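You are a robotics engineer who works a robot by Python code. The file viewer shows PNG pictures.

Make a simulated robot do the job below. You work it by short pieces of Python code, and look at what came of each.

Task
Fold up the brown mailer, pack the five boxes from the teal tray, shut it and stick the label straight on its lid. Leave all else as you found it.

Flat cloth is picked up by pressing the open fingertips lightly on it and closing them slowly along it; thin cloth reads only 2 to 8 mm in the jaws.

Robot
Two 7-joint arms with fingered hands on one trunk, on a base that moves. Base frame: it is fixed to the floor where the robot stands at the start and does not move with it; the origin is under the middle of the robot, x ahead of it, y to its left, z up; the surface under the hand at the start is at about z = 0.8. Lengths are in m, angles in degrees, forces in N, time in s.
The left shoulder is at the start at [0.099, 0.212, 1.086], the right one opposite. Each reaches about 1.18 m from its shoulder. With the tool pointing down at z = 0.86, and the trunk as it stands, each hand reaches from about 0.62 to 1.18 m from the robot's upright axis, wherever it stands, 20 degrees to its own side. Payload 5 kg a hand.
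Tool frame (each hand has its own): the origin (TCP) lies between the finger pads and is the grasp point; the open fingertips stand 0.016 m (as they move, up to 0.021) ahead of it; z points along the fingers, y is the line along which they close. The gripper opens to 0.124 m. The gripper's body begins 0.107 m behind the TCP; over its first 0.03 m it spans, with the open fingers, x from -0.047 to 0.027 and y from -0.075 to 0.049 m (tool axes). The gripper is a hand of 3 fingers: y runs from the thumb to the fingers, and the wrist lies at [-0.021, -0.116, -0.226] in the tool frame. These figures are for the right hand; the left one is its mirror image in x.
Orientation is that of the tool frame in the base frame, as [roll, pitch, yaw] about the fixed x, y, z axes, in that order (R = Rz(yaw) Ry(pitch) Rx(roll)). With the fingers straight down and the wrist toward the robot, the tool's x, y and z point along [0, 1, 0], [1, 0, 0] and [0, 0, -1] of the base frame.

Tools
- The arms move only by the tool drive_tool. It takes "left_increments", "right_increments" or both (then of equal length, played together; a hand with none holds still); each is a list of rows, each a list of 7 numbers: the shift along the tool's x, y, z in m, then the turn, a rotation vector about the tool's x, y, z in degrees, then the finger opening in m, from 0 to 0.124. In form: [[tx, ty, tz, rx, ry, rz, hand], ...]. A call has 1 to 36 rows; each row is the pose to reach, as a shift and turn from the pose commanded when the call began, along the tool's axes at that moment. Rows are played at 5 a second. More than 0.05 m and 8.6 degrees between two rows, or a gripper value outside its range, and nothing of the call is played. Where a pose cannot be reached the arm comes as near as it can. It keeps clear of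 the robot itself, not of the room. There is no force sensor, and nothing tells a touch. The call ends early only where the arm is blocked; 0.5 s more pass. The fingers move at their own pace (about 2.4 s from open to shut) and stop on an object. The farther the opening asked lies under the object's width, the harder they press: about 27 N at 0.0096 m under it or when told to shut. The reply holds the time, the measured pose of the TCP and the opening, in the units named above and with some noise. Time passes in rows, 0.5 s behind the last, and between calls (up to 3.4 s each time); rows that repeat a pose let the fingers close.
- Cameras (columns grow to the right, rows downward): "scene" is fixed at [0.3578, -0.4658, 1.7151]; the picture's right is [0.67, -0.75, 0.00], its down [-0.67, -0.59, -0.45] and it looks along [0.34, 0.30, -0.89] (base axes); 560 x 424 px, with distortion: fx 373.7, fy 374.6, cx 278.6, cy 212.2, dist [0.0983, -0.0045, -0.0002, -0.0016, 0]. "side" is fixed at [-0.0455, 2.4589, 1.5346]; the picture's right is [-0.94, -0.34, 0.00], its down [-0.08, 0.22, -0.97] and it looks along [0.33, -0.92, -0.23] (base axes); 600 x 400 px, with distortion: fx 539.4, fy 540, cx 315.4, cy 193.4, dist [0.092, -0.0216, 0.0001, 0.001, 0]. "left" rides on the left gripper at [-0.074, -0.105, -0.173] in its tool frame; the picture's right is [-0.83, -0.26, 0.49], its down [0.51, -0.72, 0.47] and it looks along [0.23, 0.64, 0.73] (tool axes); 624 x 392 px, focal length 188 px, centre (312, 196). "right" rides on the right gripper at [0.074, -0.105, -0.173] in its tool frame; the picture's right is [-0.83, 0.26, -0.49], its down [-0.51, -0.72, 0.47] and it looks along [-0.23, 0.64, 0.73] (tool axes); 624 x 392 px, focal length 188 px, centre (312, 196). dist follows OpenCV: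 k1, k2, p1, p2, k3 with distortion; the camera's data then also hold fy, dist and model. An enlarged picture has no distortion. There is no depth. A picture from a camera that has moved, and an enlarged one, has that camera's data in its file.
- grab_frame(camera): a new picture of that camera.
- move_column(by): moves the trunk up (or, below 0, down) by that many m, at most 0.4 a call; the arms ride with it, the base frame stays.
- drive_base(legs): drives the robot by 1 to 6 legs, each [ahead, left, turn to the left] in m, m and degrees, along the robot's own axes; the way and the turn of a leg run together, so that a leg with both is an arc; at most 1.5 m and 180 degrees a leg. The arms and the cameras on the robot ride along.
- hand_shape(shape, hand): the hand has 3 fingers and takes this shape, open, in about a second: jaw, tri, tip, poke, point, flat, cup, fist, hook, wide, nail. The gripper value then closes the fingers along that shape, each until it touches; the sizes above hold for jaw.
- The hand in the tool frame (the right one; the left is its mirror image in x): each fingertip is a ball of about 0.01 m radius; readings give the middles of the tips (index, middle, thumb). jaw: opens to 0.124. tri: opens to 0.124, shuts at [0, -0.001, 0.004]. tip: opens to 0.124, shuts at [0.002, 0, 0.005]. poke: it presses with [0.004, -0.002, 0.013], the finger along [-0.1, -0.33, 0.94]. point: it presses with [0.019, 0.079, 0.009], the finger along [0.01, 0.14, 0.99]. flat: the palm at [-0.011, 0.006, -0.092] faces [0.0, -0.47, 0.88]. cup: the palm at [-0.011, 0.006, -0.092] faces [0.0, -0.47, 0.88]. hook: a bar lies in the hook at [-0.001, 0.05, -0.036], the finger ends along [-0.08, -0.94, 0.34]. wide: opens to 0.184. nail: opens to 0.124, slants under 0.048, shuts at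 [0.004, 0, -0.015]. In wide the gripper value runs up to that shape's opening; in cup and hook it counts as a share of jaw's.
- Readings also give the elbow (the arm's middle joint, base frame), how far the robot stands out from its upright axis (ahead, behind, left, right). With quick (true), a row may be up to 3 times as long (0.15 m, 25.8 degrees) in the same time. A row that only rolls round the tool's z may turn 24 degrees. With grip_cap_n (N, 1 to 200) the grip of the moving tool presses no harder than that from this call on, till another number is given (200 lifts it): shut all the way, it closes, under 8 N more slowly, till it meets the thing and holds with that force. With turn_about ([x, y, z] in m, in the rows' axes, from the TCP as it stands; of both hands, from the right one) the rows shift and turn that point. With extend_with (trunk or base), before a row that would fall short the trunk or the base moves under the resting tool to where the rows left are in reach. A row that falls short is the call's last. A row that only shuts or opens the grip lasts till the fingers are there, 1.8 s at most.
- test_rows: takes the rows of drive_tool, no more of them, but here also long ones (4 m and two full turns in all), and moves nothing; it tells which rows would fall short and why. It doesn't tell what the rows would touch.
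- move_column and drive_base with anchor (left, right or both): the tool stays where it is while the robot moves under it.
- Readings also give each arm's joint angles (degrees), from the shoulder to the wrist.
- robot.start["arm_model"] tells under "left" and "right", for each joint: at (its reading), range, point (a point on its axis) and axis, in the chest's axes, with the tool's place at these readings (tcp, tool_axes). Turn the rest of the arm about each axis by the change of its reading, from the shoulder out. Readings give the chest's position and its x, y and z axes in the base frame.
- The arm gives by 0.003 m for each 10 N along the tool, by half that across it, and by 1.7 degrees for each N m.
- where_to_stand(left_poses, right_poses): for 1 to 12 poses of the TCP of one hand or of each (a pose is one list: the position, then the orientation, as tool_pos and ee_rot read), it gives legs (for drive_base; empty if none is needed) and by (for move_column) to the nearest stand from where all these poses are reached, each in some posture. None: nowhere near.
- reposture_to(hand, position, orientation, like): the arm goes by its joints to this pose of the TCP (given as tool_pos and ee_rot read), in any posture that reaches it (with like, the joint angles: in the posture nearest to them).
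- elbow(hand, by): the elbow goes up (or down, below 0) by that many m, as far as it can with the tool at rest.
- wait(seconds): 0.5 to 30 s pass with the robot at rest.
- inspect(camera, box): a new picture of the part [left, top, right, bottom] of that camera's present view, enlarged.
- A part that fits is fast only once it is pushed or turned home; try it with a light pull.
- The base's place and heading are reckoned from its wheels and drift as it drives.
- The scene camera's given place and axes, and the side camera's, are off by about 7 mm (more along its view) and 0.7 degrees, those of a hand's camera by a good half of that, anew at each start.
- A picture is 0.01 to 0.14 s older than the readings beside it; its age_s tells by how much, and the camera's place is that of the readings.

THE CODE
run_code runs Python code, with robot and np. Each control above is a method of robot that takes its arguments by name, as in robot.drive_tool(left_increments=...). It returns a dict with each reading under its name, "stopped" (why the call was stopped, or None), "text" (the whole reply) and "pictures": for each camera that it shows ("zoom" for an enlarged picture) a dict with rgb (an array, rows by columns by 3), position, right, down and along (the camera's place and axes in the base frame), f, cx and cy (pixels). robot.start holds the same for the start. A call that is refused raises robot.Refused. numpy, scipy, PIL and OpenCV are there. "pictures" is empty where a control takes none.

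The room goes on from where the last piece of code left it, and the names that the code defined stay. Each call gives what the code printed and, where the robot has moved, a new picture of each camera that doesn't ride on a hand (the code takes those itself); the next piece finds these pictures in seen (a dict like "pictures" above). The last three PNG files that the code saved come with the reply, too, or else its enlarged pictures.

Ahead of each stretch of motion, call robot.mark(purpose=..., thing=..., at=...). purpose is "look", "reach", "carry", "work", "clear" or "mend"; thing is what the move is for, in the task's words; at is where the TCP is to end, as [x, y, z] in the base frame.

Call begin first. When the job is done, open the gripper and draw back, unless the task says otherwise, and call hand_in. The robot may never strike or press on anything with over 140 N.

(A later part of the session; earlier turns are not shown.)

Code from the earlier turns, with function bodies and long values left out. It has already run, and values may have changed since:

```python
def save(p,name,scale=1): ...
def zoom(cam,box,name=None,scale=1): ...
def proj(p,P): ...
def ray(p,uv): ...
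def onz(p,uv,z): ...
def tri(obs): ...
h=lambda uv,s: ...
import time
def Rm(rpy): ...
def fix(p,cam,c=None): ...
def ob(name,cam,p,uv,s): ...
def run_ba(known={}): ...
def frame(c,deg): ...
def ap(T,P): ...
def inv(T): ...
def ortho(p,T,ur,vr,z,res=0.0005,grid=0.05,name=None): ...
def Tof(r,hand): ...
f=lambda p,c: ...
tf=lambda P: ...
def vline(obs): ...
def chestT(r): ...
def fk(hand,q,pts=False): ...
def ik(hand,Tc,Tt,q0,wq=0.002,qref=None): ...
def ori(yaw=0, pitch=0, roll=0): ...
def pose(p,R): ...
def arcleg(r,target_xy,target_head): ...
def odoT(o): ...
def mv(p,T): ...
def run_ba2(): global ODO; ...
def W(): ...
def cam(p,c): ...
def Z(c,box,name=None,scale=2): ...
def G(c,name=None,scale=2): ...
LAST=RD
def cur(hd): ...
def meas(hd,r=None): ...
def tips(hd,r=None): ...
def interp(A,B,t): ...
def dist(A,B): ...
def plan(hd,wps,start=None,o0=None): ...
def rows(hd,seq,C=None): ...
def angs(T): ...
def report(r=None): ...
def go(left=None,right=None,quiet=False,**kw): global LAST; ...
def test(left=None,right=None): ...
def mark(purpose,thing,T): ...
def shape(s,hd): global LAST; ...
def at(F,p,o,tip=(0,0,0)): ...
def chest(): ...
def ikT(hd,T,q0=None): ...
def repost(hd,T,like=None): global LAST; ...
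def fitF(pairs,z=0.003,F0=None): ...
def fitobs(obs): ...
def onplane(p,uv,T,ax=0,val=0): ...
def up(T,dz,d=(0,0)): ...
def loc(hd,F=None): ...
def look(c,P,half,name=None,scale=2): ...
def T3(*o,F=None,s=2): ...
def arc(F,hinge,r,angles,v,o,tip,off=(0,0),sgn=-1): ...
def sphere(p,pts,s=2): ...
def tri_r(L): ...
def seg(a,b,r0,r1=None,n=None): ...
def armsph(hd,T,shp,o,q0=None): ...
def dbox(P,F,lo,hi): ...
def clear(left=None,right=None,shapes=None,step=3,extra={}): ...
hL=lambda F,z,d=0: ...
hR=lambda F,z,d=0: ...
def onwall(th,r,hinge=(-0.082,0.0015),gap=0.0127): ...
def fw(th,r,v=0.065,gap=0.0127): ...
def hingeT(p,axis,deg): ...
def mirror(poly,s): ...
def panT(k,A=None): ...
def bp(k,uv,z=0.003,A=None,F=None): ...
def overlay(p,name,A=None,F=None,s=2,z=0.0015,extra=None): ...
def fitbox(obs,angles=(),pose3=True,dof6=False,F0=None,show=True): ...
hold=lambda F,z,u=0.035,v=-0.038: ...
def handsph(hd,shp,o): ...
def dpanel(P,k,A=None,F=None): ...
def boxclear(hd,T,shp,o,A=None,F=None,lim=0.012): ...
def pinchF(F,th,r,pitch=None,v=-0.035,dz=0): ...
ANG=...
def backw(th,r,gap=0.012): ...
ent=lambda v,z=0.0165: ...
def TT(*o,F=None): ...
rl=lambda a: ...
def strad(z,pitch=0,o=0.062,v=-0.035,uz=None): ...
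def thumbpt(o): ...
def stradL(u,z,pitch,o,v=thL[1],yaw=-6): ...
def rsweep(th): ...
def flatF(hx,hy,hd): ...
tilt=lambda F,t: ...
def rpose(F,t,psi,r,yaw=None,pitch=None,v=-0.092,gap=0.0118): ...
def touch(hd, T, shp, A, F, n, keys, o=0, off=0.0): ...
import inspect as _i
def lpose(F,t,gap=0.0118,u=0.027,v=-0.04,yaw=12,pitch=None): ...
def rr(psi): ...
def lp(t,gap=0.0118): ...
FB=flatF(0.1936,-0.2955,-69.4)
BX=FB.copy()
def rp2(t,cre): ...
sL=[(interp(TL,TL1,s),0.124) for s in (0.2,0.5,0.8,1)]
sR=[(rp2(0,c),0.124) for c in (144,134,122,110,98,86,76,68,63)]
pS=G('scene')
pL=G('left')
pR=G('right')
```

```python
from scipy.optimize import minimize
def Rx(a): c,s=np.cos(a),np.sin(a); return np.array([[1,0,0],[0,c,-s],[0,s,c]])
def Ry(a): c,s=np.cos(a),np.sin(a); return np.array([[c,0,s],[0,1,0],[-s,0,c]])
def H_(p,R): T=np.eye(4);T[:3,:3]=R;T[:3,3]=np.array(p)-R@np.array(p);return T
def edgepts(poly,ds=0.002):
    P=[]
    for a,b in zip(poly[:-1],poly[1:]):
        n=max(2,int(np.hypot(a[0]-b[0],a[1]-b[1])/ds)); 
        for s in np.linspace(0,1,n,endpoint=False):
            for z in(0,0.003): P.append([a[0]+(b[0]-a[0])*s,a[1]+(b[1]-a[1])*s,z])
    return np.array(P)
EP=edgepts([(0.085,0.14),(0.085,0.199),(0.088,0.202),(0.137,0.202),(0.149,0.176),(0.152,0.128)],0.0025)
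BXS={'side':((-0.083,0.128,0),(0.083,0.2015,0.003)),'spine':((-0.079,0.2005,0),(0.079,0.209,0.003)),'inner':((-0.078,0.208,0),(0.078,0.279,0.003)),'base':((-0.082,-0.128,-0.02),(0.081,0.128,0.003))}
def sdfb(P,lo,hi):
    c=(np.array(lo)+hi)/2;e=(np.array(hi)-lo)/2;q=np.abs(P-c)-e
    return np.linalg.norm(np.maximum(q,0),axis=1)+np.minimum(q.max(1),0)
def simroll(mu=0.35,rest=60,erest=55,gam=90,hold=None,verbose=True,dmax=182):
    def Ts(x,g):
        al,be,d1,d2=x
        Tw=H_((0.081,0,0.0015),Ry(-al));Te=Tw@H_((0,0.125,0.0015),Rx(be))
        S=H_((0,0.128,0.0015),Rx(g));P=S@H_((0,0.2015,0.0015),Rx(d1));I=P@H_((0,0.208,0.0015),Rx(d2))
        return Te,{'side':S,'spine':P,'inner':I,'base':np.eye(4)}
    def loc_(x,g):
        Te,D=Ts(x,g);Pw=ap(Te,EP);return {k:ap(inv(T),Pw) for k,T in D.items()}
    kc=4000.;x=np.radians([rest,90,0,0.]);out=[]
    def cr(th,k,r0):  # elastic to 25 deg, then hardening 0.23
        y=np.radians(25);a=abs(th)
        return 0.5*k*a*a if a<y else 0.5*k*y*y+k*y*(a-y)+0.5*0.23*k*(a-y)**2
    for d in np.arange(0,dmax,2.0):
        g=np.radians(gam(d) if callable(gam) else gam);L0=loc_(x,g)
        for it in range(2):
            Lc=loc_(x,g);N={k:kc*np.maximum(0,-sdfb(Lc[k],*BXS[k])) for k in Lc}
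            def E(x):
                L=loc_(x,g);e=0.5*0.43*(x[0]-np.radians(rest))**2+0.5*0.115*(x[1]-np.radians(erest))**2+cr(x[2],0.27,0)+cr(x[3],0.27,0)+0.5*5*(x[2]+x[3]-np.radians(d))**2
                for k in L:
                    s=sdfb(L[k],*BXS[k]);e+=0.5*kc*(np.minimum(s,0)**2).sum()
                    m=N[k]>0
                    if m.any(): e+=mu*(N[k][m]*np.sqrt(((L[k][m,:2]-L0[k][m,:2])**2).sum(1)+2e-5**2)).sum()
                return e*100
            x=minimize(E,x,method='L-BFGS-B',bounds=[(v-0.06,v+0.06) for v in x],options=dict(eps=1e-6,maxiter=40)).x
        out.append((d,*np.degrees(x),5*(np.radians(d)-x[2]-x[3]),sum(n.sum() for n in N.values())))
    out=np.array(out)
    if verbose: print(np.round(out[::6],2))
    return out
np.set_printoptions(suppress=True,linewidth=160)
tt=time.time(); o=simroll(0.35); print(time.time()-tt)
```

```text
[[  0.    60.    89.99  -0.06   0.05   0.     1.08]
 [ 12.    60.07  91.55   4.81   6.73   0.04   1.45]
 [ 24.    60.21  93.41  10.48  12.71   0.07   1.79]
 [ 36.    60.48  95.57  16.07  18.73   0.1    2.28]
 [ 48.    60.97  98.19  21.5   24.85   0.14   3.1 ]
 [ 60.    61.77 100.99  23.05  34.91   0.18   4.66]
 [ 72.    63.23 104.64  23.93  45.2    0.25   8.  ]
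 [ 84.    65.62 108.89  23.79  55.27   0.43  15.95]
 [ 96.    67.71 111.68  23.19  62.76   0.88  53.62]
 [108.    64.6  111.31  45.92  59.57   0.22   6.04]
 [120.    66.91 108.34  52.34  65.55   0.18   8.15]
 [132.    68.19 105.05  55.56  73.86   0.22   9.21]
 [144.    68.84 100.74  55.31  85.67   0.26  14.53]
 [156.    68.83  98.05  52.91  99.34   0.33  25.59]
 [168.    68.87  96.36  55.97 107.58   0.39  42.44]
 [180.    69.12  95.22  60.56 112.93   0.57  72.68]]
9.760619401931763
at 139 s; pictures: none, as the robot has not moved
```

```python
src=_i.getsource(simroll).replace('kc=4000.','kc=40000.').replace('np.arange(0,dmax,2.0)','np.arange(0,dmax,1.5)').replace('out[::6]','out[::8]').replace("for it in range(2)","for it in range(3)")
exec(src)
BXS={'side':((-0.083,0.128,-0.01),(0.083,0.2015,0.003)),'spine':((-0.079,0.2005,-0.004),(0.079,0.209,0.003)),'inner':((-0.078,0.208,-0.008),(0.078,0.279,0.003)),'base':((-0.082,-0.128,-0.02),(0.081,0.128,0.003))}
tt=time.time(); o=simroll(0.35); print(time.time()-tt)
```

```text
[[  0.    60.    90.    -0.    -0.     0.     1.08]
 [ 12.    60.05  91.62   4.74   6.8    0.04   1.56]
 [ 24.    60.16  93.56  10.41  12.77   0.07   1.89]
 [ 36.    60.41  95.82  16.    18.79   0.11   2.41]
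 [ 48.    60.85  98.6   21.4   24.93   0.15   3.33]
 [ 60.    61.58 101.66  22.81  35.08   0.18   5.17]
 [ 72.    62.96 105.87  23.5   45.41   0.27   9.28]
 [ 84.    65.35 111.07  23.29  55.08   0.49  18.57]
 [ 96.    68.55 116.12  22.95  62.52   0.92  33.8 ]
 [108.    72.98 121.36  23.65  67.68   1.46  48.4 ]
 [120.    91.06 113.81  39.62  75.96   0.39  12.96]
 [132.    81.95  92.37  53.56  76.24   0.19  13.2 ]
 [144.    82.19  91.84  52.85  88.45   0.24  32.19]
 [156.    82.51  91.33  54.13  98.46   0.3   67.93]
 [168.    82.86  90.83  57.67 106.18   0.36 117.67]
 [180.    83.34  90.33  64.75 110.9    0.38 149.7 ]]
20.320855140686035
at 139 s; pictures: none, as the robot has not moved
```

```python
src2=src.replace("e=0.5*0.43","e=(0 if hold is None else 20*min(0,x[0]-np.radians(hold))**2)+0.5*0.43").replace("x=np.radians([rest,90,0,0.])","x=np.radians([hold or rest,90,0,0.])")
exec(src2)
for mu,hold in [(0.2,None),(0.35,70),(0.35,76),(0.6,76),(0.6,81)]:
    o=simroll(mu,hold=hold,verbose=False,dmax=140); i=o[:,5].argmax(); print(mu,hold,'peak',o[i].round(2),'max ear',o[:,2].max().round(),'end',o[-1].round(1))
```

```text
0.2 None peak [ 90.    71.38 114.1   27.15  58.61   0.37  11.04] max ear 114.0 end [139.5  82.7  92.1  58.1  79.2   0.2   9.3]
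0.35 70 peak [139.5   80.07  91.47  34.51  99.44   0.48 129.67] max ear 102.0 end [139.5  80.1  91.5  34.5  99.4   0.5 129.7]
0.35 76 peak [139.5   77.54  90.82  18.47 107.08   1.22 363.97] max ear 93.0 end [139.5  77.5  90.8  18.5 107.1   1.2 364. ]
0.6 76 peak [139.5   76.31  90.65  13.86 106.64   1.66 486.5 ] max ear 93.0 end [139.5  76.3  90.7  13.9 106.6   1.7 486.5]
0.6 81 peak [139.5   81.12  91.97  46.26  89.35   0.34  77.79] max ear 93.0 end [139.5  81.1  92.   46.3  89.3   0.3  77.8]
at 139 s; pictures: none, as the robot has not moved
```

```python
ANG.update(front=52,back=58,lid=0)
RM=np.array([-0.0147,0.1281,-0.0205]); RI=np.array([0.0167,0.1181,-0.0285])
def earpt(k,be,hh,l,gap,A=None):
    A=dict(ANG if A is None else A);A[k]=be
    u=(0.081+hh) if k[1]=='b' else (-0.082-hh); v=(0.125+l)*(1 if k[2]=='L' else -1)
    return bp(k,(u,v),0.0015-gap,A,np.eye(4)),A
def earpose(k,be,yaw,pitch,hh=0.04,l=0.052,off=0.0,hd='right',F=None,A=None):
    F=BX if F is None else F
    P,A=earpt(k,be,hh,l,0.03,A);Q,_=earpt(k,be,hh,l,0.0,A);n=F[:3,:3]@((Q-P)/0.03)
    tp=(RI+RM)/2*([1,1,1] if hd=='right' else [-1,1,1])
    T=at(F,P,(yaw,pitch,0),tp)
    return touch(hd,T,'flat',A,F,n,[k],off=off),A
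for be,y in [(0,135),(20,130),(40,122),(60,112),(80,104),(92,100)]:
    T,A=earpose('ebR',be,y,15); print(be,ap(inv(BX),ap(T,RI)).round(3),ap(inv(BX),ap(T,RM)).round(3),boxclear('right',T,'flat',0,A,BX,0.015))
for be,y in [(0,55),(20,60),(40,68),(60,76),(80,84),(92,88)]:
    T,A=earpose('efR',be,y,17); print(be,ap(inv(BX),ap(T,RI)).round(3),ap(inv(BX),ap(T,RM)).round(3),boxclear('right',T,'flat',0,A,BX,0.015))
```

```text
0 [ 0.112 -0.192  0.028] [ 0.125 -0.162  0.023] {'ebR': (0, (17, 118, -28))}
20 [ 0.091 -0.194  0.04 ] [ 0.107 -0.164  0.035] {'ebR': (0, (17, 118, -28))}
40 [ 0.072 -0.186  0.05 ] [ 0.092 -0.16   0.045] {'ebR': (0, (-15, 128, -21))}
60 [ 0.058 -0.176  0.058] [ 0.083 -0.153  0.053] {'ebR': (0, (-15, 128, -21))}
80 [ 0.048 -0.162  0.063] [ 0.075 -0.143  0.058] {'ebR': (0, (-15, 128, -21))}
92 [ 0.043 -0.153  0.066] [ 0.072 -0.136  0.061] {'ebR': (0, (-15, 128, -21))}
0 [-0.141 -0.173  0.021] [-0.109 -0.181  0.016] {'efR': (0, (-15, 128, -21))}
20 [-0.125 -0.179  0.034] [-0.092 -0.184  0.029] {'efR': (0, (-15, 128, -21))}
40 [-0.11  -0.178  0.046] [-0.076 -0.179  0.041] {'efR': (0, (-15, 128, -21))}
60 [-0.096 -0.17   0.057] [-0.062 -0.166  0.052] {'efR': (0, (-15, 128, -21))}
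80 [-0.085 -0.156  0.065] [-0.053 -0.148  0.06 ] {'efR': (0, (-15, 128, -21))}
92 [-0.081 -0.146  0.068] [-0.049 -0.135  0.063] {'efR': (0, (-15, 128, -21))}
at 139 s; pictures: none, as the robot has not moved
```

```python
A=dict(ANG);A['back']=53
Te0,_=earpose('ebR',0,132,15,hh=0.044,l=0.045,off=0.008,A=A)
dB=lambda T,du=0,dv=0,dz=0,F=None:up(T,dz,((BX if F is None else F)[:3,:3]@[du,dv,0])[:2])
Ta=dB(cur('right'),0.024,-0.012,-0.008)
sR=plan('right',[(Ta,0.124,0.012),(Te0,0.124,0.016)])
print(ap(inv(BX),ap(Te0,RI)),[boxclear('right',T,'flat',0,A,BX,0.004) for T,o in sR])
TL=cur('left'); TLn=dB(TL,0.004,0.058)
sL=[(TL,0.124)]*2+plan('left',[(dB(TL,0,0,0.021),0.124,0.012),(dB(TLn,0,0,0.021),0.124,0.025),(TLn,0.124,0.009)])
print(len(sR),len(sL)); clear(sL,sR)
mark('reach','brown mailer right back ear',Te0)
go(sL,sR)
pS=G('scene'); pL=G('left'); pR=G('right')
overlay(pS,'s.png'); overlay(pL,'l.png'); overlay(pR,'r.png'); print(loc('left',FB),loc('right',FB))
```

```text
[ 0.1219 -0.1849  0.0225] [{'back': (-5, (17, 118, -28)), 'lid': (0, (16, 108, -36)), 'ebR': (-7, (59, 65, -56))}, {'ebR': (4, (59, 65, -56))}, {}, {}, {}, {}, {}, {}, {}]
9 10
clear: {('left', 'table(hand)'): (-0.011, 0), ('right', 'table(arm)'): (0.08, 9), ('right', 'table(hand)'): (0.007, 9)} ik err 0.0 {'left': [77, 44, -76, 102, 61, -50, 3], 'right': [24, 55, -16, 104, 94, -51, -58]}
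["left joints allow a turn about the tool's z of: [180.0, -160.0]", "right joints allow a turn about the tool's z of: [190.0, -150.0]"]
left pos [ 0.1569 -0.2772 -0.0112] err mm [ 0.4 -0.5  4.8] rot err [-1.8 -1.2  0.2] w 0.1187 flat q [87, 45, -88, 102, 64, -42, 8] elb [-0.14  0.17  0.33]
   tips [[0.2151, -0.383, 0.0174], [0.2462, -0.3748, 0.0103], [0.1566, -0.3635, 0.0458]]
right pos [ 0.0587 -0.6543 -0.0358] err mm [ 0.7 -0.5 -0.2] rot err [ 0.2 -0.1 -0.1] w 0.1192 flat q [27, 60, -24, 104, 99, -45, -59] elb [-0.41 -0.97  0.23]
   tips [[0.093, -0.5525, 0.0253], [0.1278, -0.5548, 0.0209], [0.0375, -0.5853, 0.0378]]
t 141.3 stopped None
[[ 0.0075 -0.0107  0.0174]
 [ 0.0108  0.0214  0.0103]
 [-0.0314 -0.0586  0.0458]] [[ 0.1232 -0.1846  0.0253]
 [ 0.1376 -0.1528  0.0209]
 [ 0.1344 -0.2481  0.0378]]
at 141 s; pictures: scene, side, s.png, l.png, r.png
```

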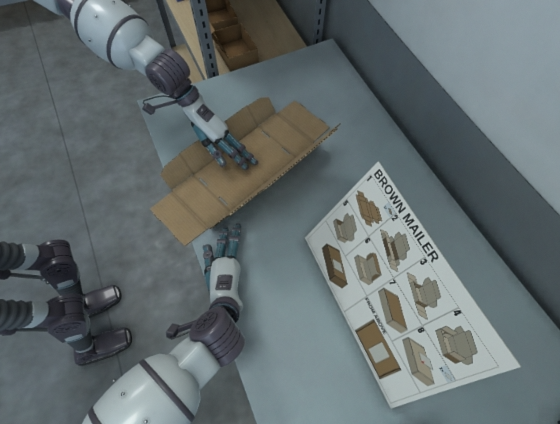

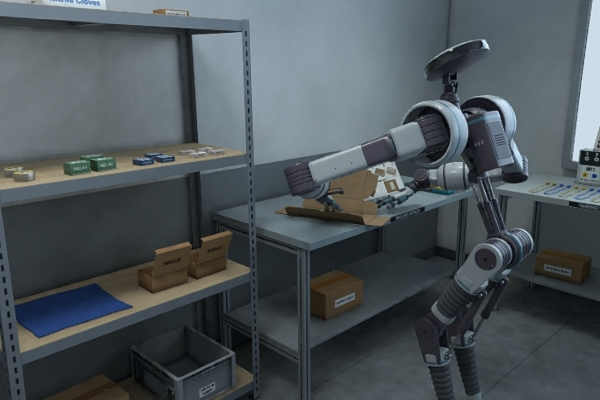

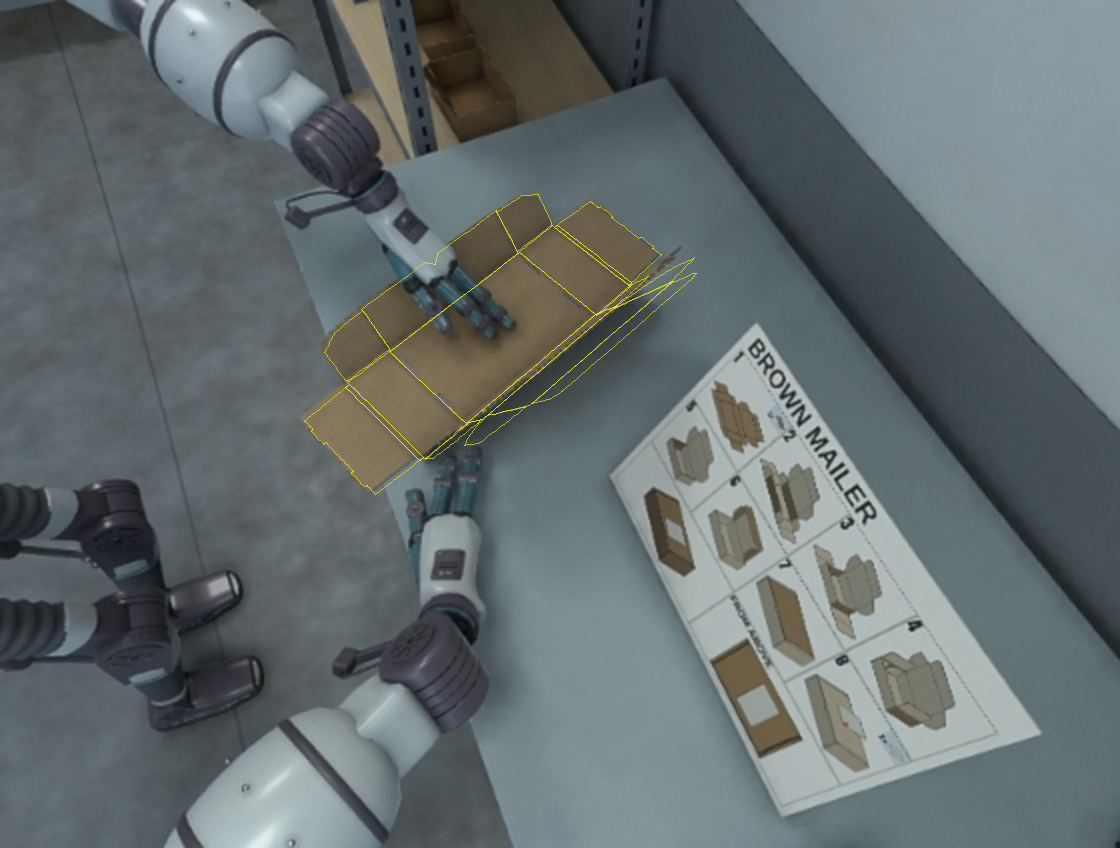

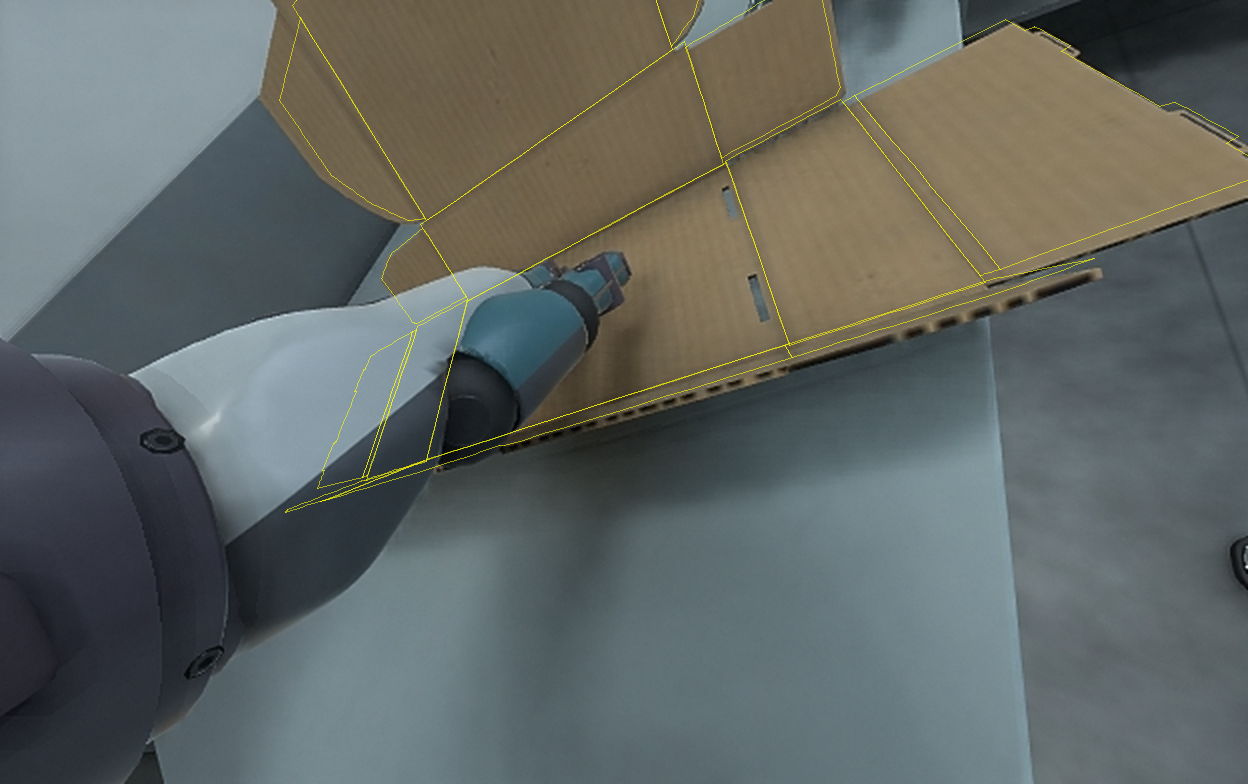

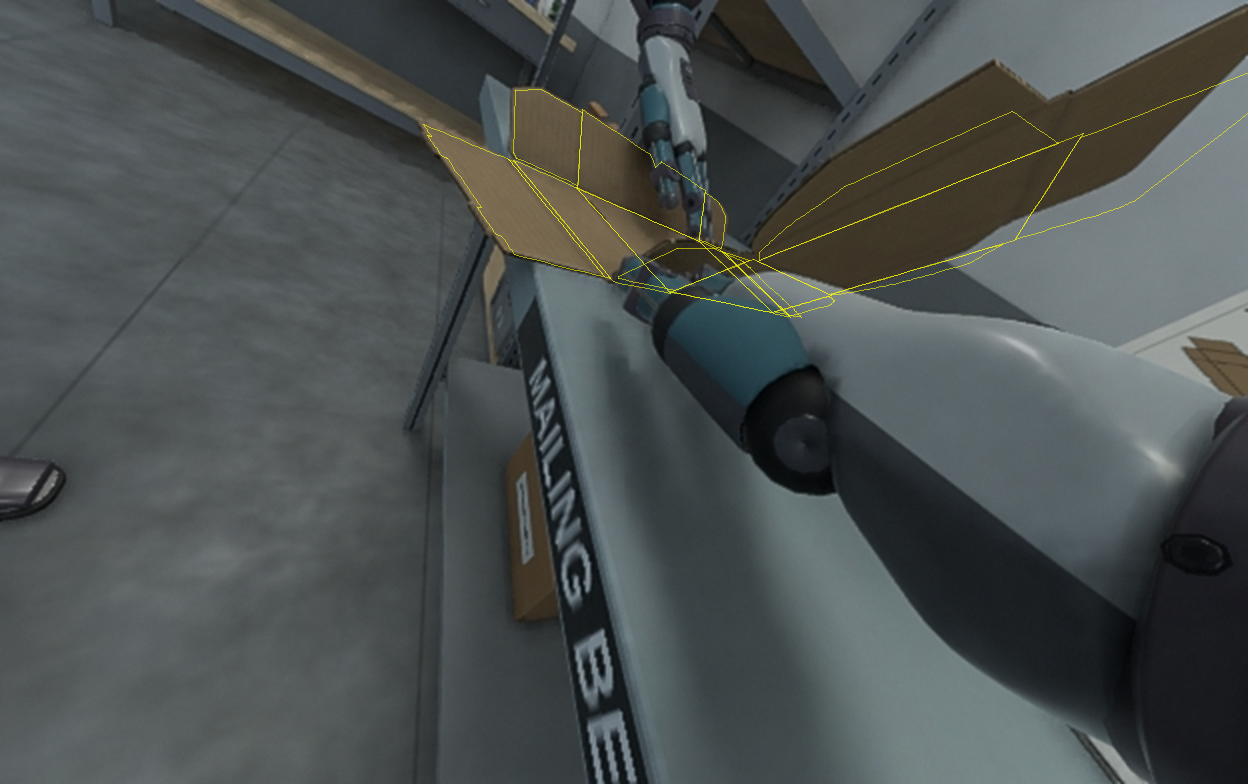

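```python
ANG.update(back=65,front=53)
A=dict(ANG);A['back']=68
wp=[]
for be,y,l in [(0,131,0.047),(15,128,0.05),(30,124,0.054),(45,119,0.058),(60,113,0.062),(75,107,0.065),(88,102,0.066),(98,99,0.066)]:
    T,A_=earpose('ebR',be,y,15,hh=0.038,l=l,A=A); wp.append((T,0.124,0.012)); print(be,ap(inv(BX),ap(T,RI)).round(3),ap(inv(BX),ap(T,RM)).round(3),boxclear('right',T,'flat',0,A_,BX,0.015))
sR=plan('right',wp); print(len(sR)); clear(None,sR)
mark('work','brown mailer right back ear',sR[-1][0])
go(None,sR)
ANG.update(ebR=95)
pS=G('scene'); pL=G('left'); pR=G('right')
overlay(pS,'s.png'); overlay(pL,'l.png'); overlay(pR,'r.png')
```

```text
0 [ 0.106 -0.187  0.032] [ 0.122 -0.157  0.027] {'ebR': (0, (17, 118, -28))}
15 [ 0.09  -0.192  0.038] [ 0.107 -0.163  0.033] {'ebR': (0, (17, 118, -28))}
30 [ 0.072 -0.192  0.045] [ 0.091 -0.165  0.04 ] {'ebR': (0, (17, 118, -28))}
45 [ 0.055 -0.188  0.051] [ 0.077 -0.163  0.046] {'ebR': (0, (-15, 128, -21))}
60 [ 0.041 -0.181  0.056] [ 0.065 -0.158  0.051] {'ebR': (0, (-15, 128, -21))}
75 [ 0.028 -0.17   0.061] [ 0.055 -0.149  0.056] {'ebR': (0, (-15, 128, -21))}
88 [ 0.021 -0.157  0.064] [ 0.049 -0.139  0.059] {'ebR': (0, (-15, 128, -21))}
98 [ 0.017 -0.146  0.065] [ 0.046 -0.13   0.06 ] {'ebR': (0, (-15, 128, -21))}
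16
clear: {('right', 'table(hand)'): (0.01, 0), 'LR': (0.075, 15)} ik err 0.0 {'left': [74, 43, -72, 101, 61, -52, 1], 'right': [15, 42, -19, 131, 27, -52, 13]}
["right joints allow a turn about the tool's z of: [70.0, -270.0]"]
left pos [ 0.1565 -0.2767 -0.0131] err mm [ 0.1 -0.   2.9] rot err [-0.5 -0.3  0.2] w 0.1187 flat q [87, 45, -89, 102, 64, -43, 8] elb [-0.13  0.17  0.33]
   tips [[0.215, -0.3832, 0.0133], [0.2481, -0.3772, 0.0113], [0.1571, -0.3641, 0.0421]]
right pos [ 0.0079 -0.5065  0.0076] err mm [0.7 0.5 0.8] rot err [-0.  -0.4  0.2] w 0.0 flat q [15, 42, -19, 132, 26, -52, 12] elb [-0.48 -0.87  0.12]
   tips [[0.0902, -0.4409, 0.0617], [0.1205, -0.458, 0.068], [0.0271, -0.4369, 0.0812]]
t 145.0 stopped None
at 145 s; pictures: scene, side, s.png, l.png, r.png
```

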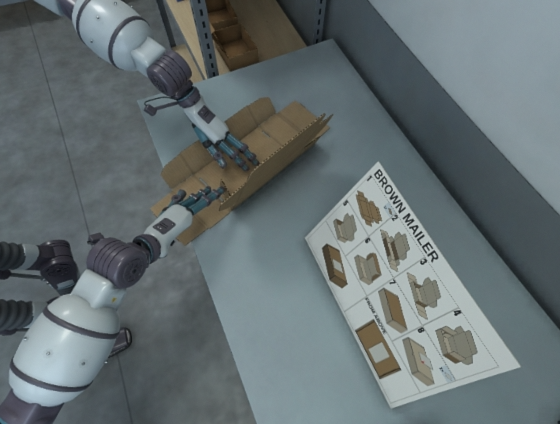

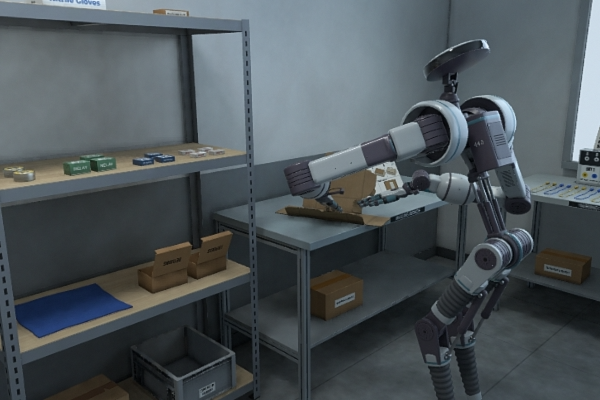

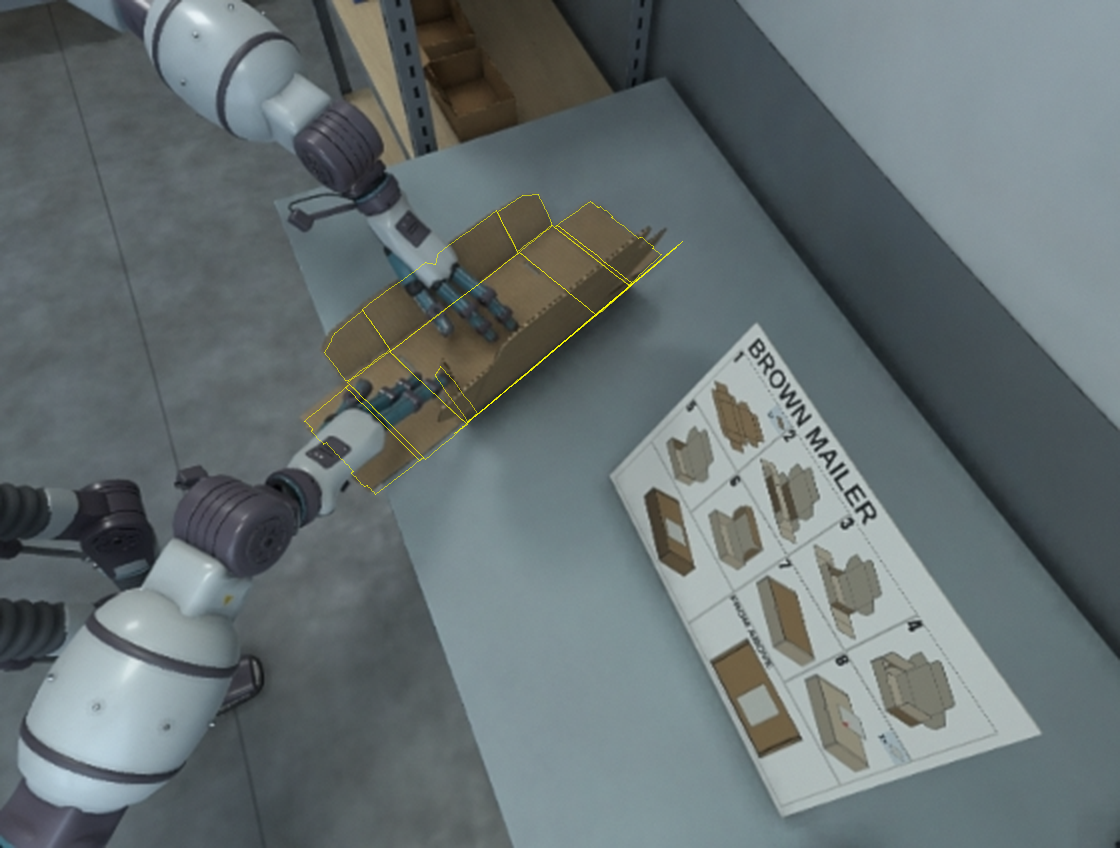

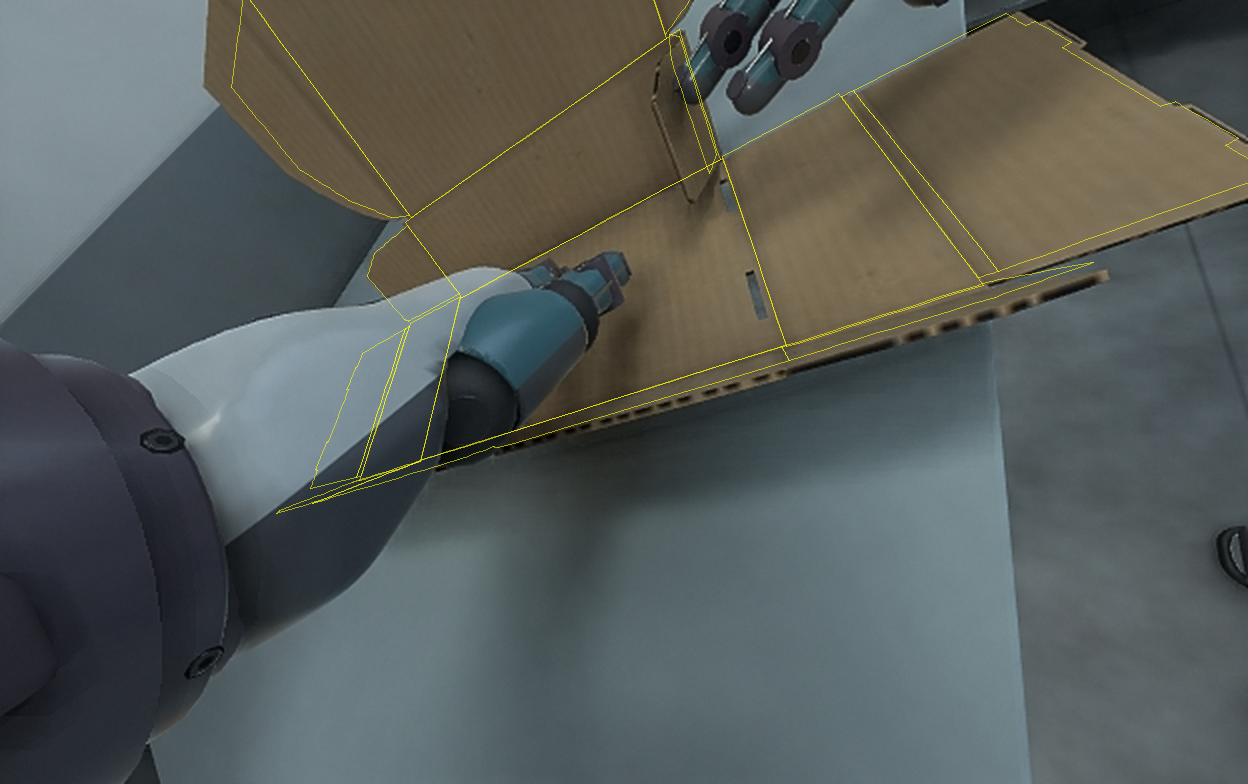

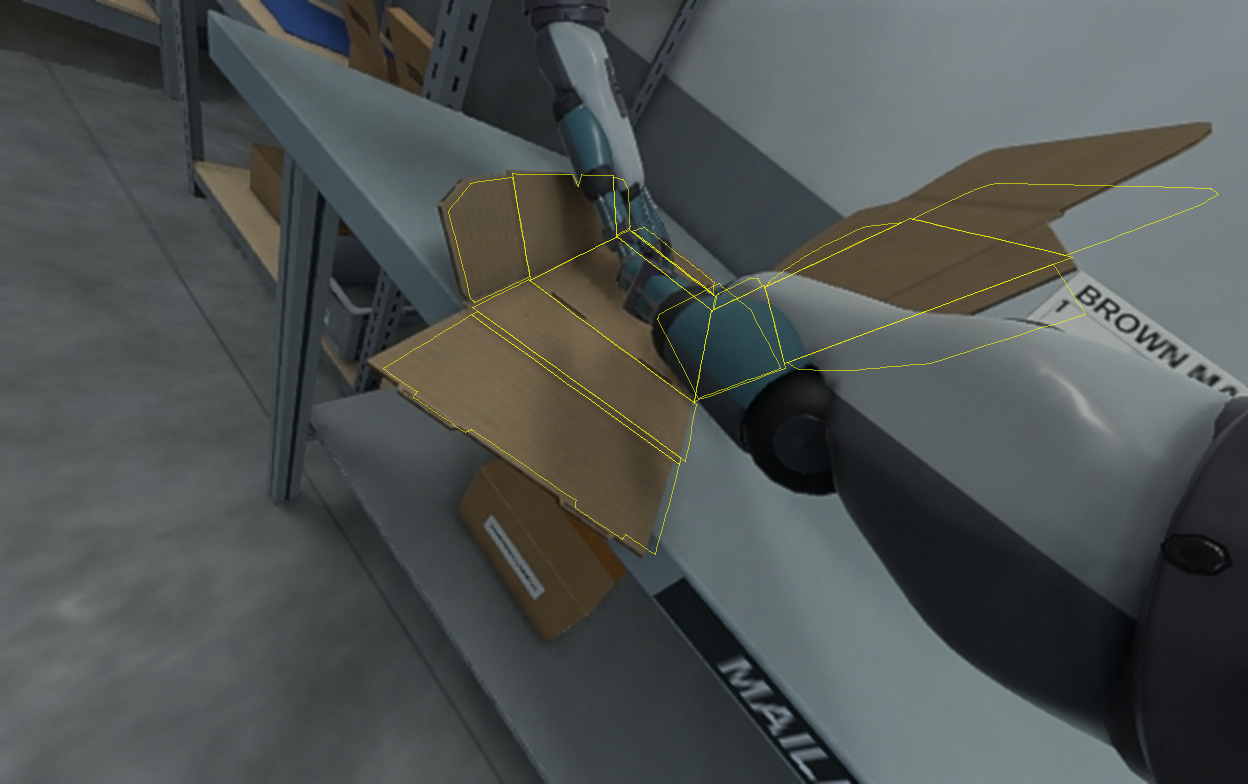

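```python
obs=[('base',(-0.027,-0.1218),pL,(750,271),2),('base',(-0.06,-0.1218),pL,(763,318),2),('base',(0.06,-0.1218),pL,(725,181),2),('base',(0.027,-0.1218),pL,(732,212),2),('front',(-0.154,-0.126),pL,(788,372),2),
('innerR',(-0.0755,-0.279),pS,(301,418),2),('innerR',(0.0755,-0.279),pS,(371,492),2),('efL',(-0.136,0.202),pS,(540,195),2),('innerL',(-0.0755,0.279),pS,(594,202),2),('innerR',(-0.0755,-0.279),pR,(368,362),2),('innerR',(0.0755,-0.279),pR,(641,553),2),('efR',(-0.136,-0.202),pR,(439,204),2),('dustL',(0.285,0.1805),pS,(667,227),2),('dustL',(0.285,0.1805),pL,(205,87),2)]
F_,A_=fitbox(obs,('front','back'))
BX=F_;ANG.update(front=A_['front'])
print(robot.start['arm_model']['right'] if 0 else [ (j['range']) for j in (robot.start['arm_model']['right']['joints'] if 'joints' in robot.start['arm_model']['right'] else [])])
A=dict(ANG);A.update(back=65,ebR=55)
def efpath(yaws):
    wp=[];A2=dict(A);A2['front']=A['front']+3
    for (be,l),y in zip([(0,0.056),(15,0.056),(30,0.056),(45,0.054),(60,0.05),(75,0.046),(88,0.044),(98,0.042)],yaws):
        T,A_=earpose('efR',be,y,13,hh=0.044,l=l,A=A2); wp.append((T,0.124,0.012))
    return wp
wp=efpath(np.linspace(68,88,8))
Tf0,_=earpose('efR',0,68,13,hh=0.046,l=0.056,off=0.009,A=A)
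Ta=at(BX,(0.0,-0.205,0.062),(92,15,0),RM); Tb=at(BX,(-0.07,-0.235,0.042),(78,14,0),RM); Tc=at(BX,(-0.118,-0.218,0.024),(70,13,0),RM)
s1=plan('right',[(Ta,0.124,0.022),(Tb,0.124,0.028),(Tc,0.124,0.022),(Tf0,0.124,0.014)]+wp)
print(len(s1),ap(inv(BX),ap(Tf0,RM)))
for T,o in s1[:14]: print(ap(inv(BX),ap(T,RM)).round(3),boxclear('right',T,'flat',0,A,BX,0.01))
clear(None,s1); test(None,s1)
```

```text
pose [ 0.2206 -0.3716 -0.    ] [  0.    0.  -70.6] {'front': np.float64(51.5), 'back': np.float64(72.2)} res mm [0.3 0.2 1.5 1.2 0.7 1.1 1.  0.3 2.3 2.3 1.7 1.1 1.1 2.6]
[]
27 [-0.1192 -0.1815  0.0146]
[ 0.045 -0.135  0.06 ] {'ebR': (-12, (-15, 102, -39))}
[ 0.034 -0.151  0.06 ] {'ebR': (-8, (-15, 112, -32))}
[ 0.024 -0.167  0.061] {'ebR': (2, (-15, 128, -21))}
[ 0.013 -0.184  0.061] {}
[ 0.003 -0.2    0.062] {}
[-0.013 -0.21   0.058] {}
[-0.032 -0.218  0.053] {}
[-0.05  -0.226  0.048] {}
[-0.069 -0.235  0.042] {}
[-0.084 -0.23   0.037] {}
[-0.099 -0.225  0.031] {}
[-0.114 -0.219  0.026] {'efR': (8, (-15, 128, -21))}
[-0.118 -0.209  0.022] {'efR': (5, (-15, 128, -21))}
[-0.119 -0.197  0.018] {'efR': (6, (-15, 128, -21))}
clear: {('right', 'table(hand)'): (0.009, 15), 'LR': (0.044, 26)} ik err 0.0039 {'left': [71, 42, -68, 101, 60, -54, 0], 'right': [16, 23, -32, 137, -5, -71, 25]}
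right_increments 27 every row is in reach
right fingertips at the last pose, as now bent (base frame): [[0.632, 0.111, 0.861], [0.645, 0.079, 0.866], [0.584, 0.153, 0.883]]
at 145 s; pictures: scene, side
```

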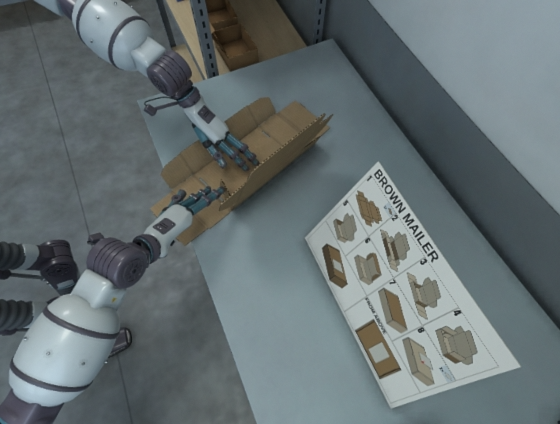

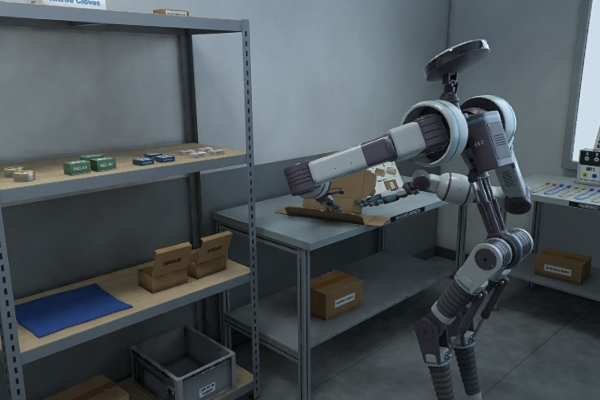

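```python
mark('work','brown mailer right front ear',s1[-1][0])
go(None,s1)
ANG.update(ebR=50,efR=95,back=65,front=58)
pS=G('scene'); pL=G('left'); pR=G('right')
overlay(pS,'s.png'); overlay(pL,'l.png'); overlay(pR,'r.png')
```

```text
["right joints allow a turn about the tool's z of: [50.0, -300.0]"]
left pos [ 0.1582 -0.2784 -0.0107] err mm [ 1.7 -1.7  5.3] rot err [-1.4 -1.1  0.1] w 0.1187 flat q [87, 45, -88, 102, 63, -42, 8] elb [-0.14  0.18  0.32]
   tips [[0.216, -0.3845, 0.0182], [0.2477, -0.3758, 0.0099], [0.1577, -0.365, 0.0458]]
right pos [-0.0396 -0.3834  0.0124] err mm [-0.4  0.5  1.2] rot err [ 0.1 -0.2 -0. ] w 0.0 flat q [19, 28, -37, 137, -5, -72, 32] elb [-0.46 -0.77  0.05]
   tips [[0.0568, -0.3366, 0.0627], [0.0809, -0.361, 0.0668], [-0.0032, -0.319, 0.0842]]
t 151.9 stopped None
at 152 s; pictures: scene, side, s.png, l.png, r.png
```

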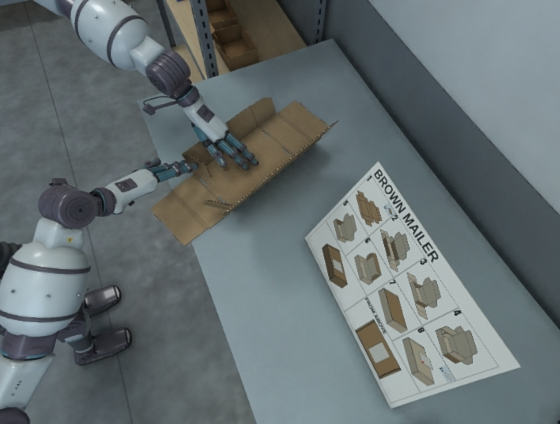

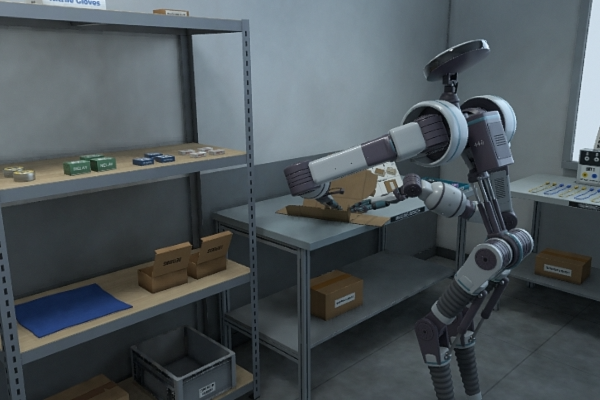

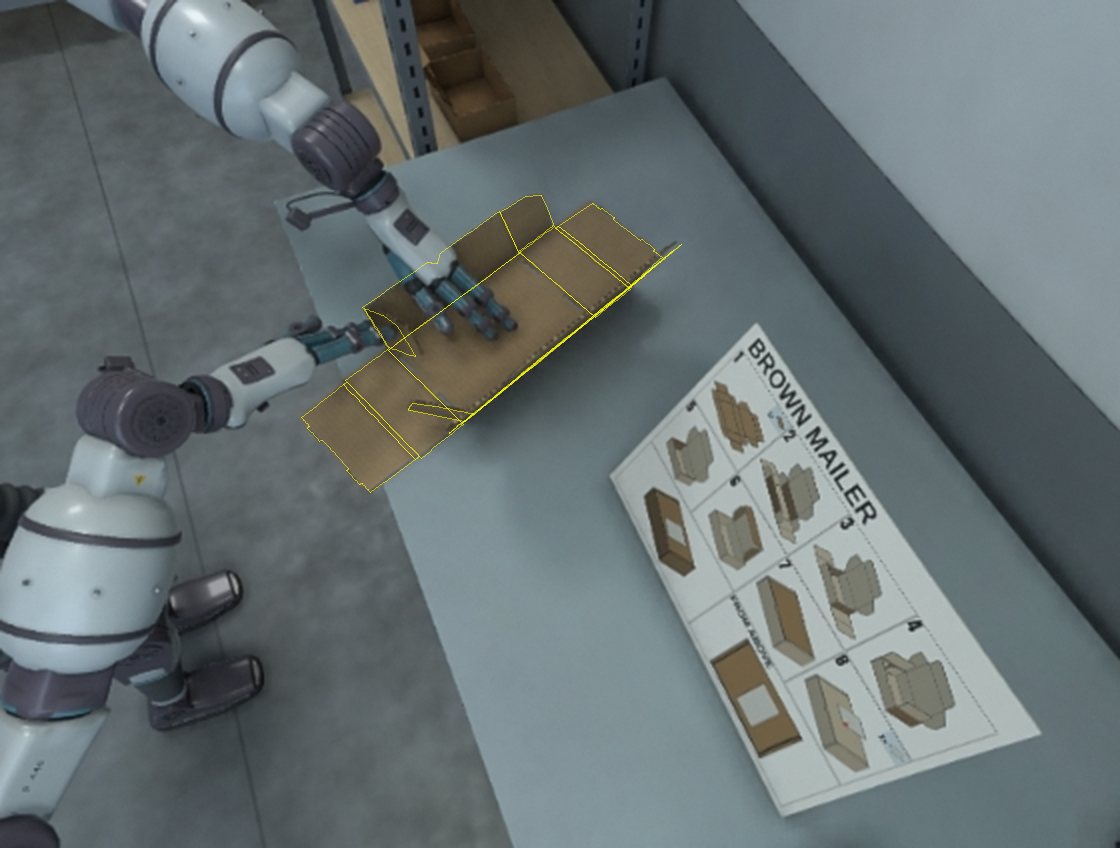

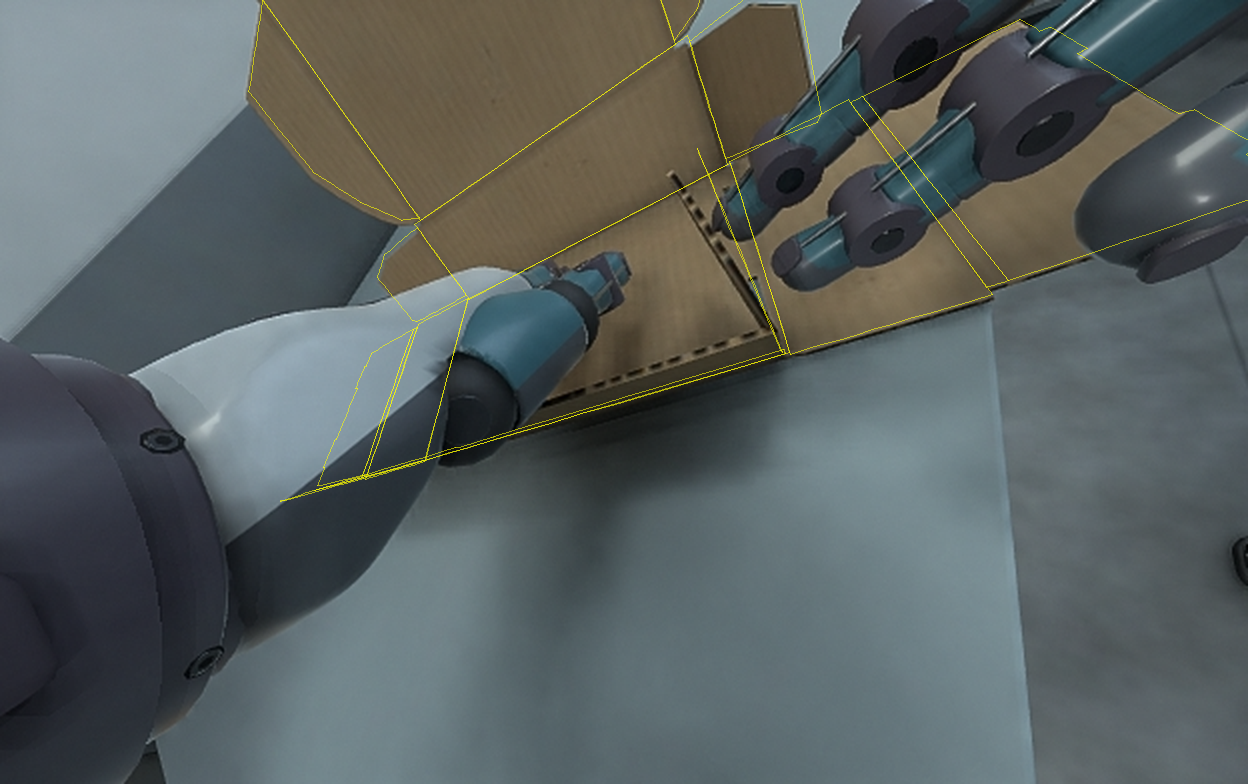

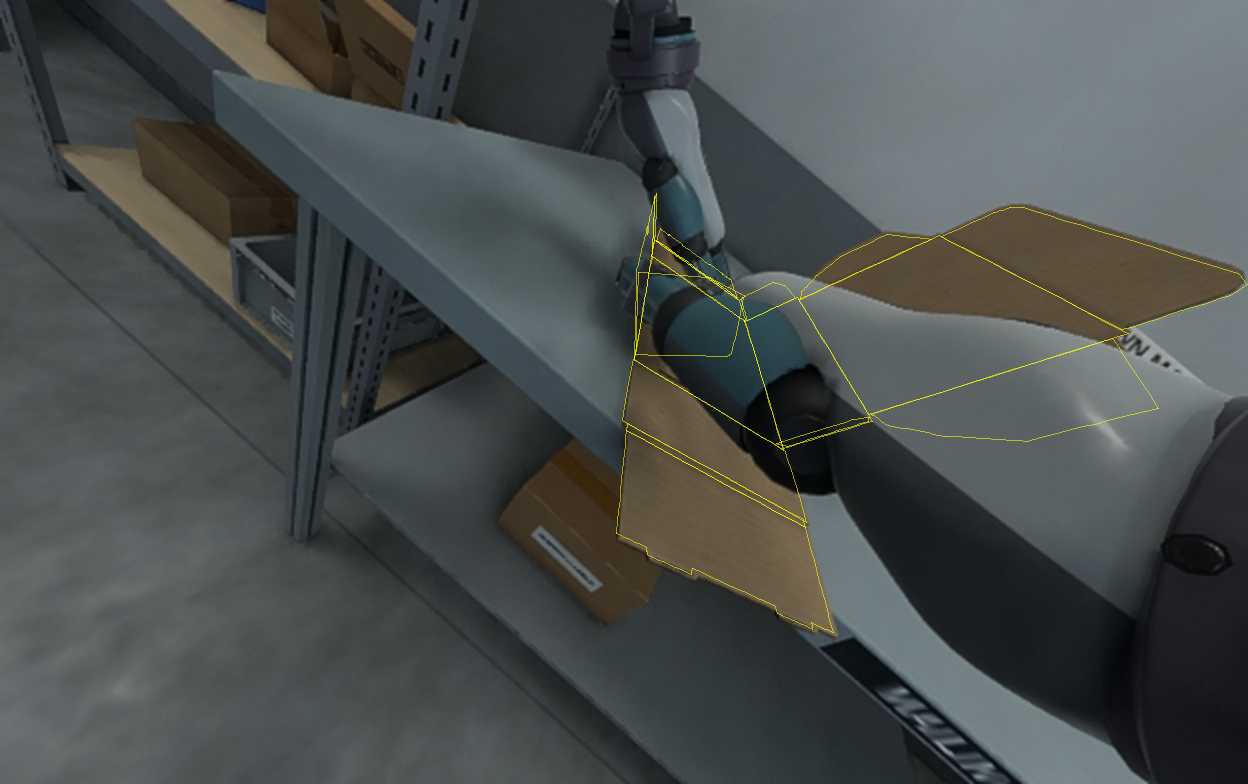

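```python
ANG.update(ebR=55,efR=55,back=64,front=52)
def rf(u,v,z,y,p): return at(BX,(u,v,z),(y,p,0),RM)
wp=[(rf(-0.04,-0.225,0.055,98,17),0.124,0.026),(rf(-0.04,-0.30,0.022,112,25),0.124,0.028),(rf(-0.036,-0.305,-0.012,118,28),0.124,0.02),(rf(-0.032,-0.283,-0.024,120,29),0.124,0.016),(rf(-0.03,-0.254,-0.022,120,29),0.124,0.014),
(rf(-0.025,-0.248,0.015,120,28),0.124,0.013),(rf(-0.015,-0.228,0.043,118,25),0.124,0.015),(rf(-0.003,-0.185,0.053,114,21),0.124,0.016),(rf(0.008,-0.15,0.057,110,18),0.124,0.012),(rf(0.012,-0.131,0.057,108,17),0.124,0.008)]
s1=plan('right',wp); print(len(s1))
def sideang(T,hd='right',shp='flat',o=0,k='R',A0=None,F=None):
    A=dict(ANG if A0 is None else A0);P,R=handsph(hd,shp,o);Pw=ap(T,P)
    for g in np.arange(110,-1,-1.):
        A['side'+k]=g;D={n:(dpanel(Pw,n+k,A,F)-R) for n in('side','inner')};n=min(D,key=lambda n:D[n].min())
        if D[n].min()<0: return g,n,(P[D[n].argmin()]*1000).round().astype(int).tolist()
for T,o in s1: print(ap(inv(BX),ap(T,RM)).round(3),ap(T,RM)[0].round(3),sideang(T),{k:v for k,v in boxclear('right',T,'flat',0,lim=0.008).items() if k[0] in 'ei'})
clear(None,s1,step=1); test(None,s1)
```

```text
27
[-0.054 -0.141  0.059] 0.069 (np.float64(88.0), 'side', [-15, 128, -21]) {'efR': (-10, (17, 118, -28))}
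[-0.05  -0.165  0.058] 0.048 (np.float64(66.0), 'side', [-15, 128, -21]) {'efR': (-11, (-15, 128, -21))}
[-0.046 -0.19   0.057] 0.026 (np.float64(50.0), 'inner', [-15, 128, -21]) {}
[-0.042 -0.214  0.056] 0.004 (np.float64(38.0), 'inner', [-15, 128, -21]) {}
[-0.04  -0.239  0.049] -0.018 (np.float64(28.0), 'inner', [-15, 128, -21]) {}
[-0.04  -0.263  0.038] -0.041 (np.float64(19.0), 'inner', [-15, 128, -21]) {}
[-0.04  -0.289  0.027] -0.065 (np.float64(12.0), 'inner', [-15, 128, -21]) {}
[-0.039 -0.301  0.013] -0.076 None {}
[-0.037 -0.304 -0.003] -0.078 None {}
[-0.035 -0.299 -0.015] -0.073 None {}
[-0.033 -0.287 -0.022] -0.061 None {}
[-0.031 -0.274 -0.023] -0.048 None {}
[-0.03  -0.26  -0.022] -0.035 None {}
[-0.029 -0.253 -0.015] -0.028 None {'innerR': (1, (-15, 102, -39))}
[-0.027 -0.251 -0.003] -0.025 (np.float64(4.0), 'inner', [-15, 102, -39]) {'innerR': (-12, (-15, 102, -39))}
[-0.026 -0.249  0.009] -0.023 (np.float64(9.0), 'inner', [-15, 102, -39]) {'innerR': (-5, (-15, 128, -21))}
[-0.023 -0.244  0.02 ] -0.017 (np.float64(15.0), 'inner', [-15, 128, -21]) {'innerR': (7, (-15, 128, -21))}
[-0.019 -0.236  0.031] -0.009 (np.float64(21.0), 'inner', [-15, 128, -21]) {}
[-0.015 -0.228  0.042] 0.0 (np.float64(28.0), 'inner', [-15, 128, -21]) {}
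[-0.011 -0.212  0.047] 0.017 (np.float64(35.0), 'inner', [-15, 128, -21]) {}
[-0.006 -0.195  0.051] 0.034 (np.float64(44.0), 'inner', [-15, 128, -21]) {}
[-0.002 -0.18   0.054] 0.05 (np.float64(54.0), 'side', [-15, 128, -21]) {}
[ 0.003 -0.167  0.055] 0.064 (np.float64(64.0), 'side', [-15, 128, -21]) {}
[ 0.007 -0.154  0.057] 0.077 (np.float64(76.0), 'side', [-15, 128, -21]) {}
[ 0.009 -0.144  0.057] 0.088 (np.float64(85.0), 'side', [-15, 128, -21]) {}
[ 0.011 -0.135  0.057] 0.097 (np.float64(94.0), 'side', [-15, 128, -21]) {'ebR': (6, (-15, 96, -43))}
[ 0.012 -0.131  0.057] 0.101 (np.float64(99.0), 'side', [-15, 128, -21]) {'ebR': (5, (-15, 91, -47))}
clear: {('right', 'table(hand)'): (0.014, 15), 'LR': (0.056, 0)} ik err 0.0 {'left': [68, 41, -64, 101, 59, -57, -2], 'right': [37, 61, -50, 130, 18, -37, 37]}
right_increments 27 every row is in reach
right fingertips at the last pose, as now bent (base frame): [[0.614, 0.038, 0.857], [0.635, 0.011, 0.862], [0.554, 0.061, 0.875]]
at 152 s; pictures: scene, side
```

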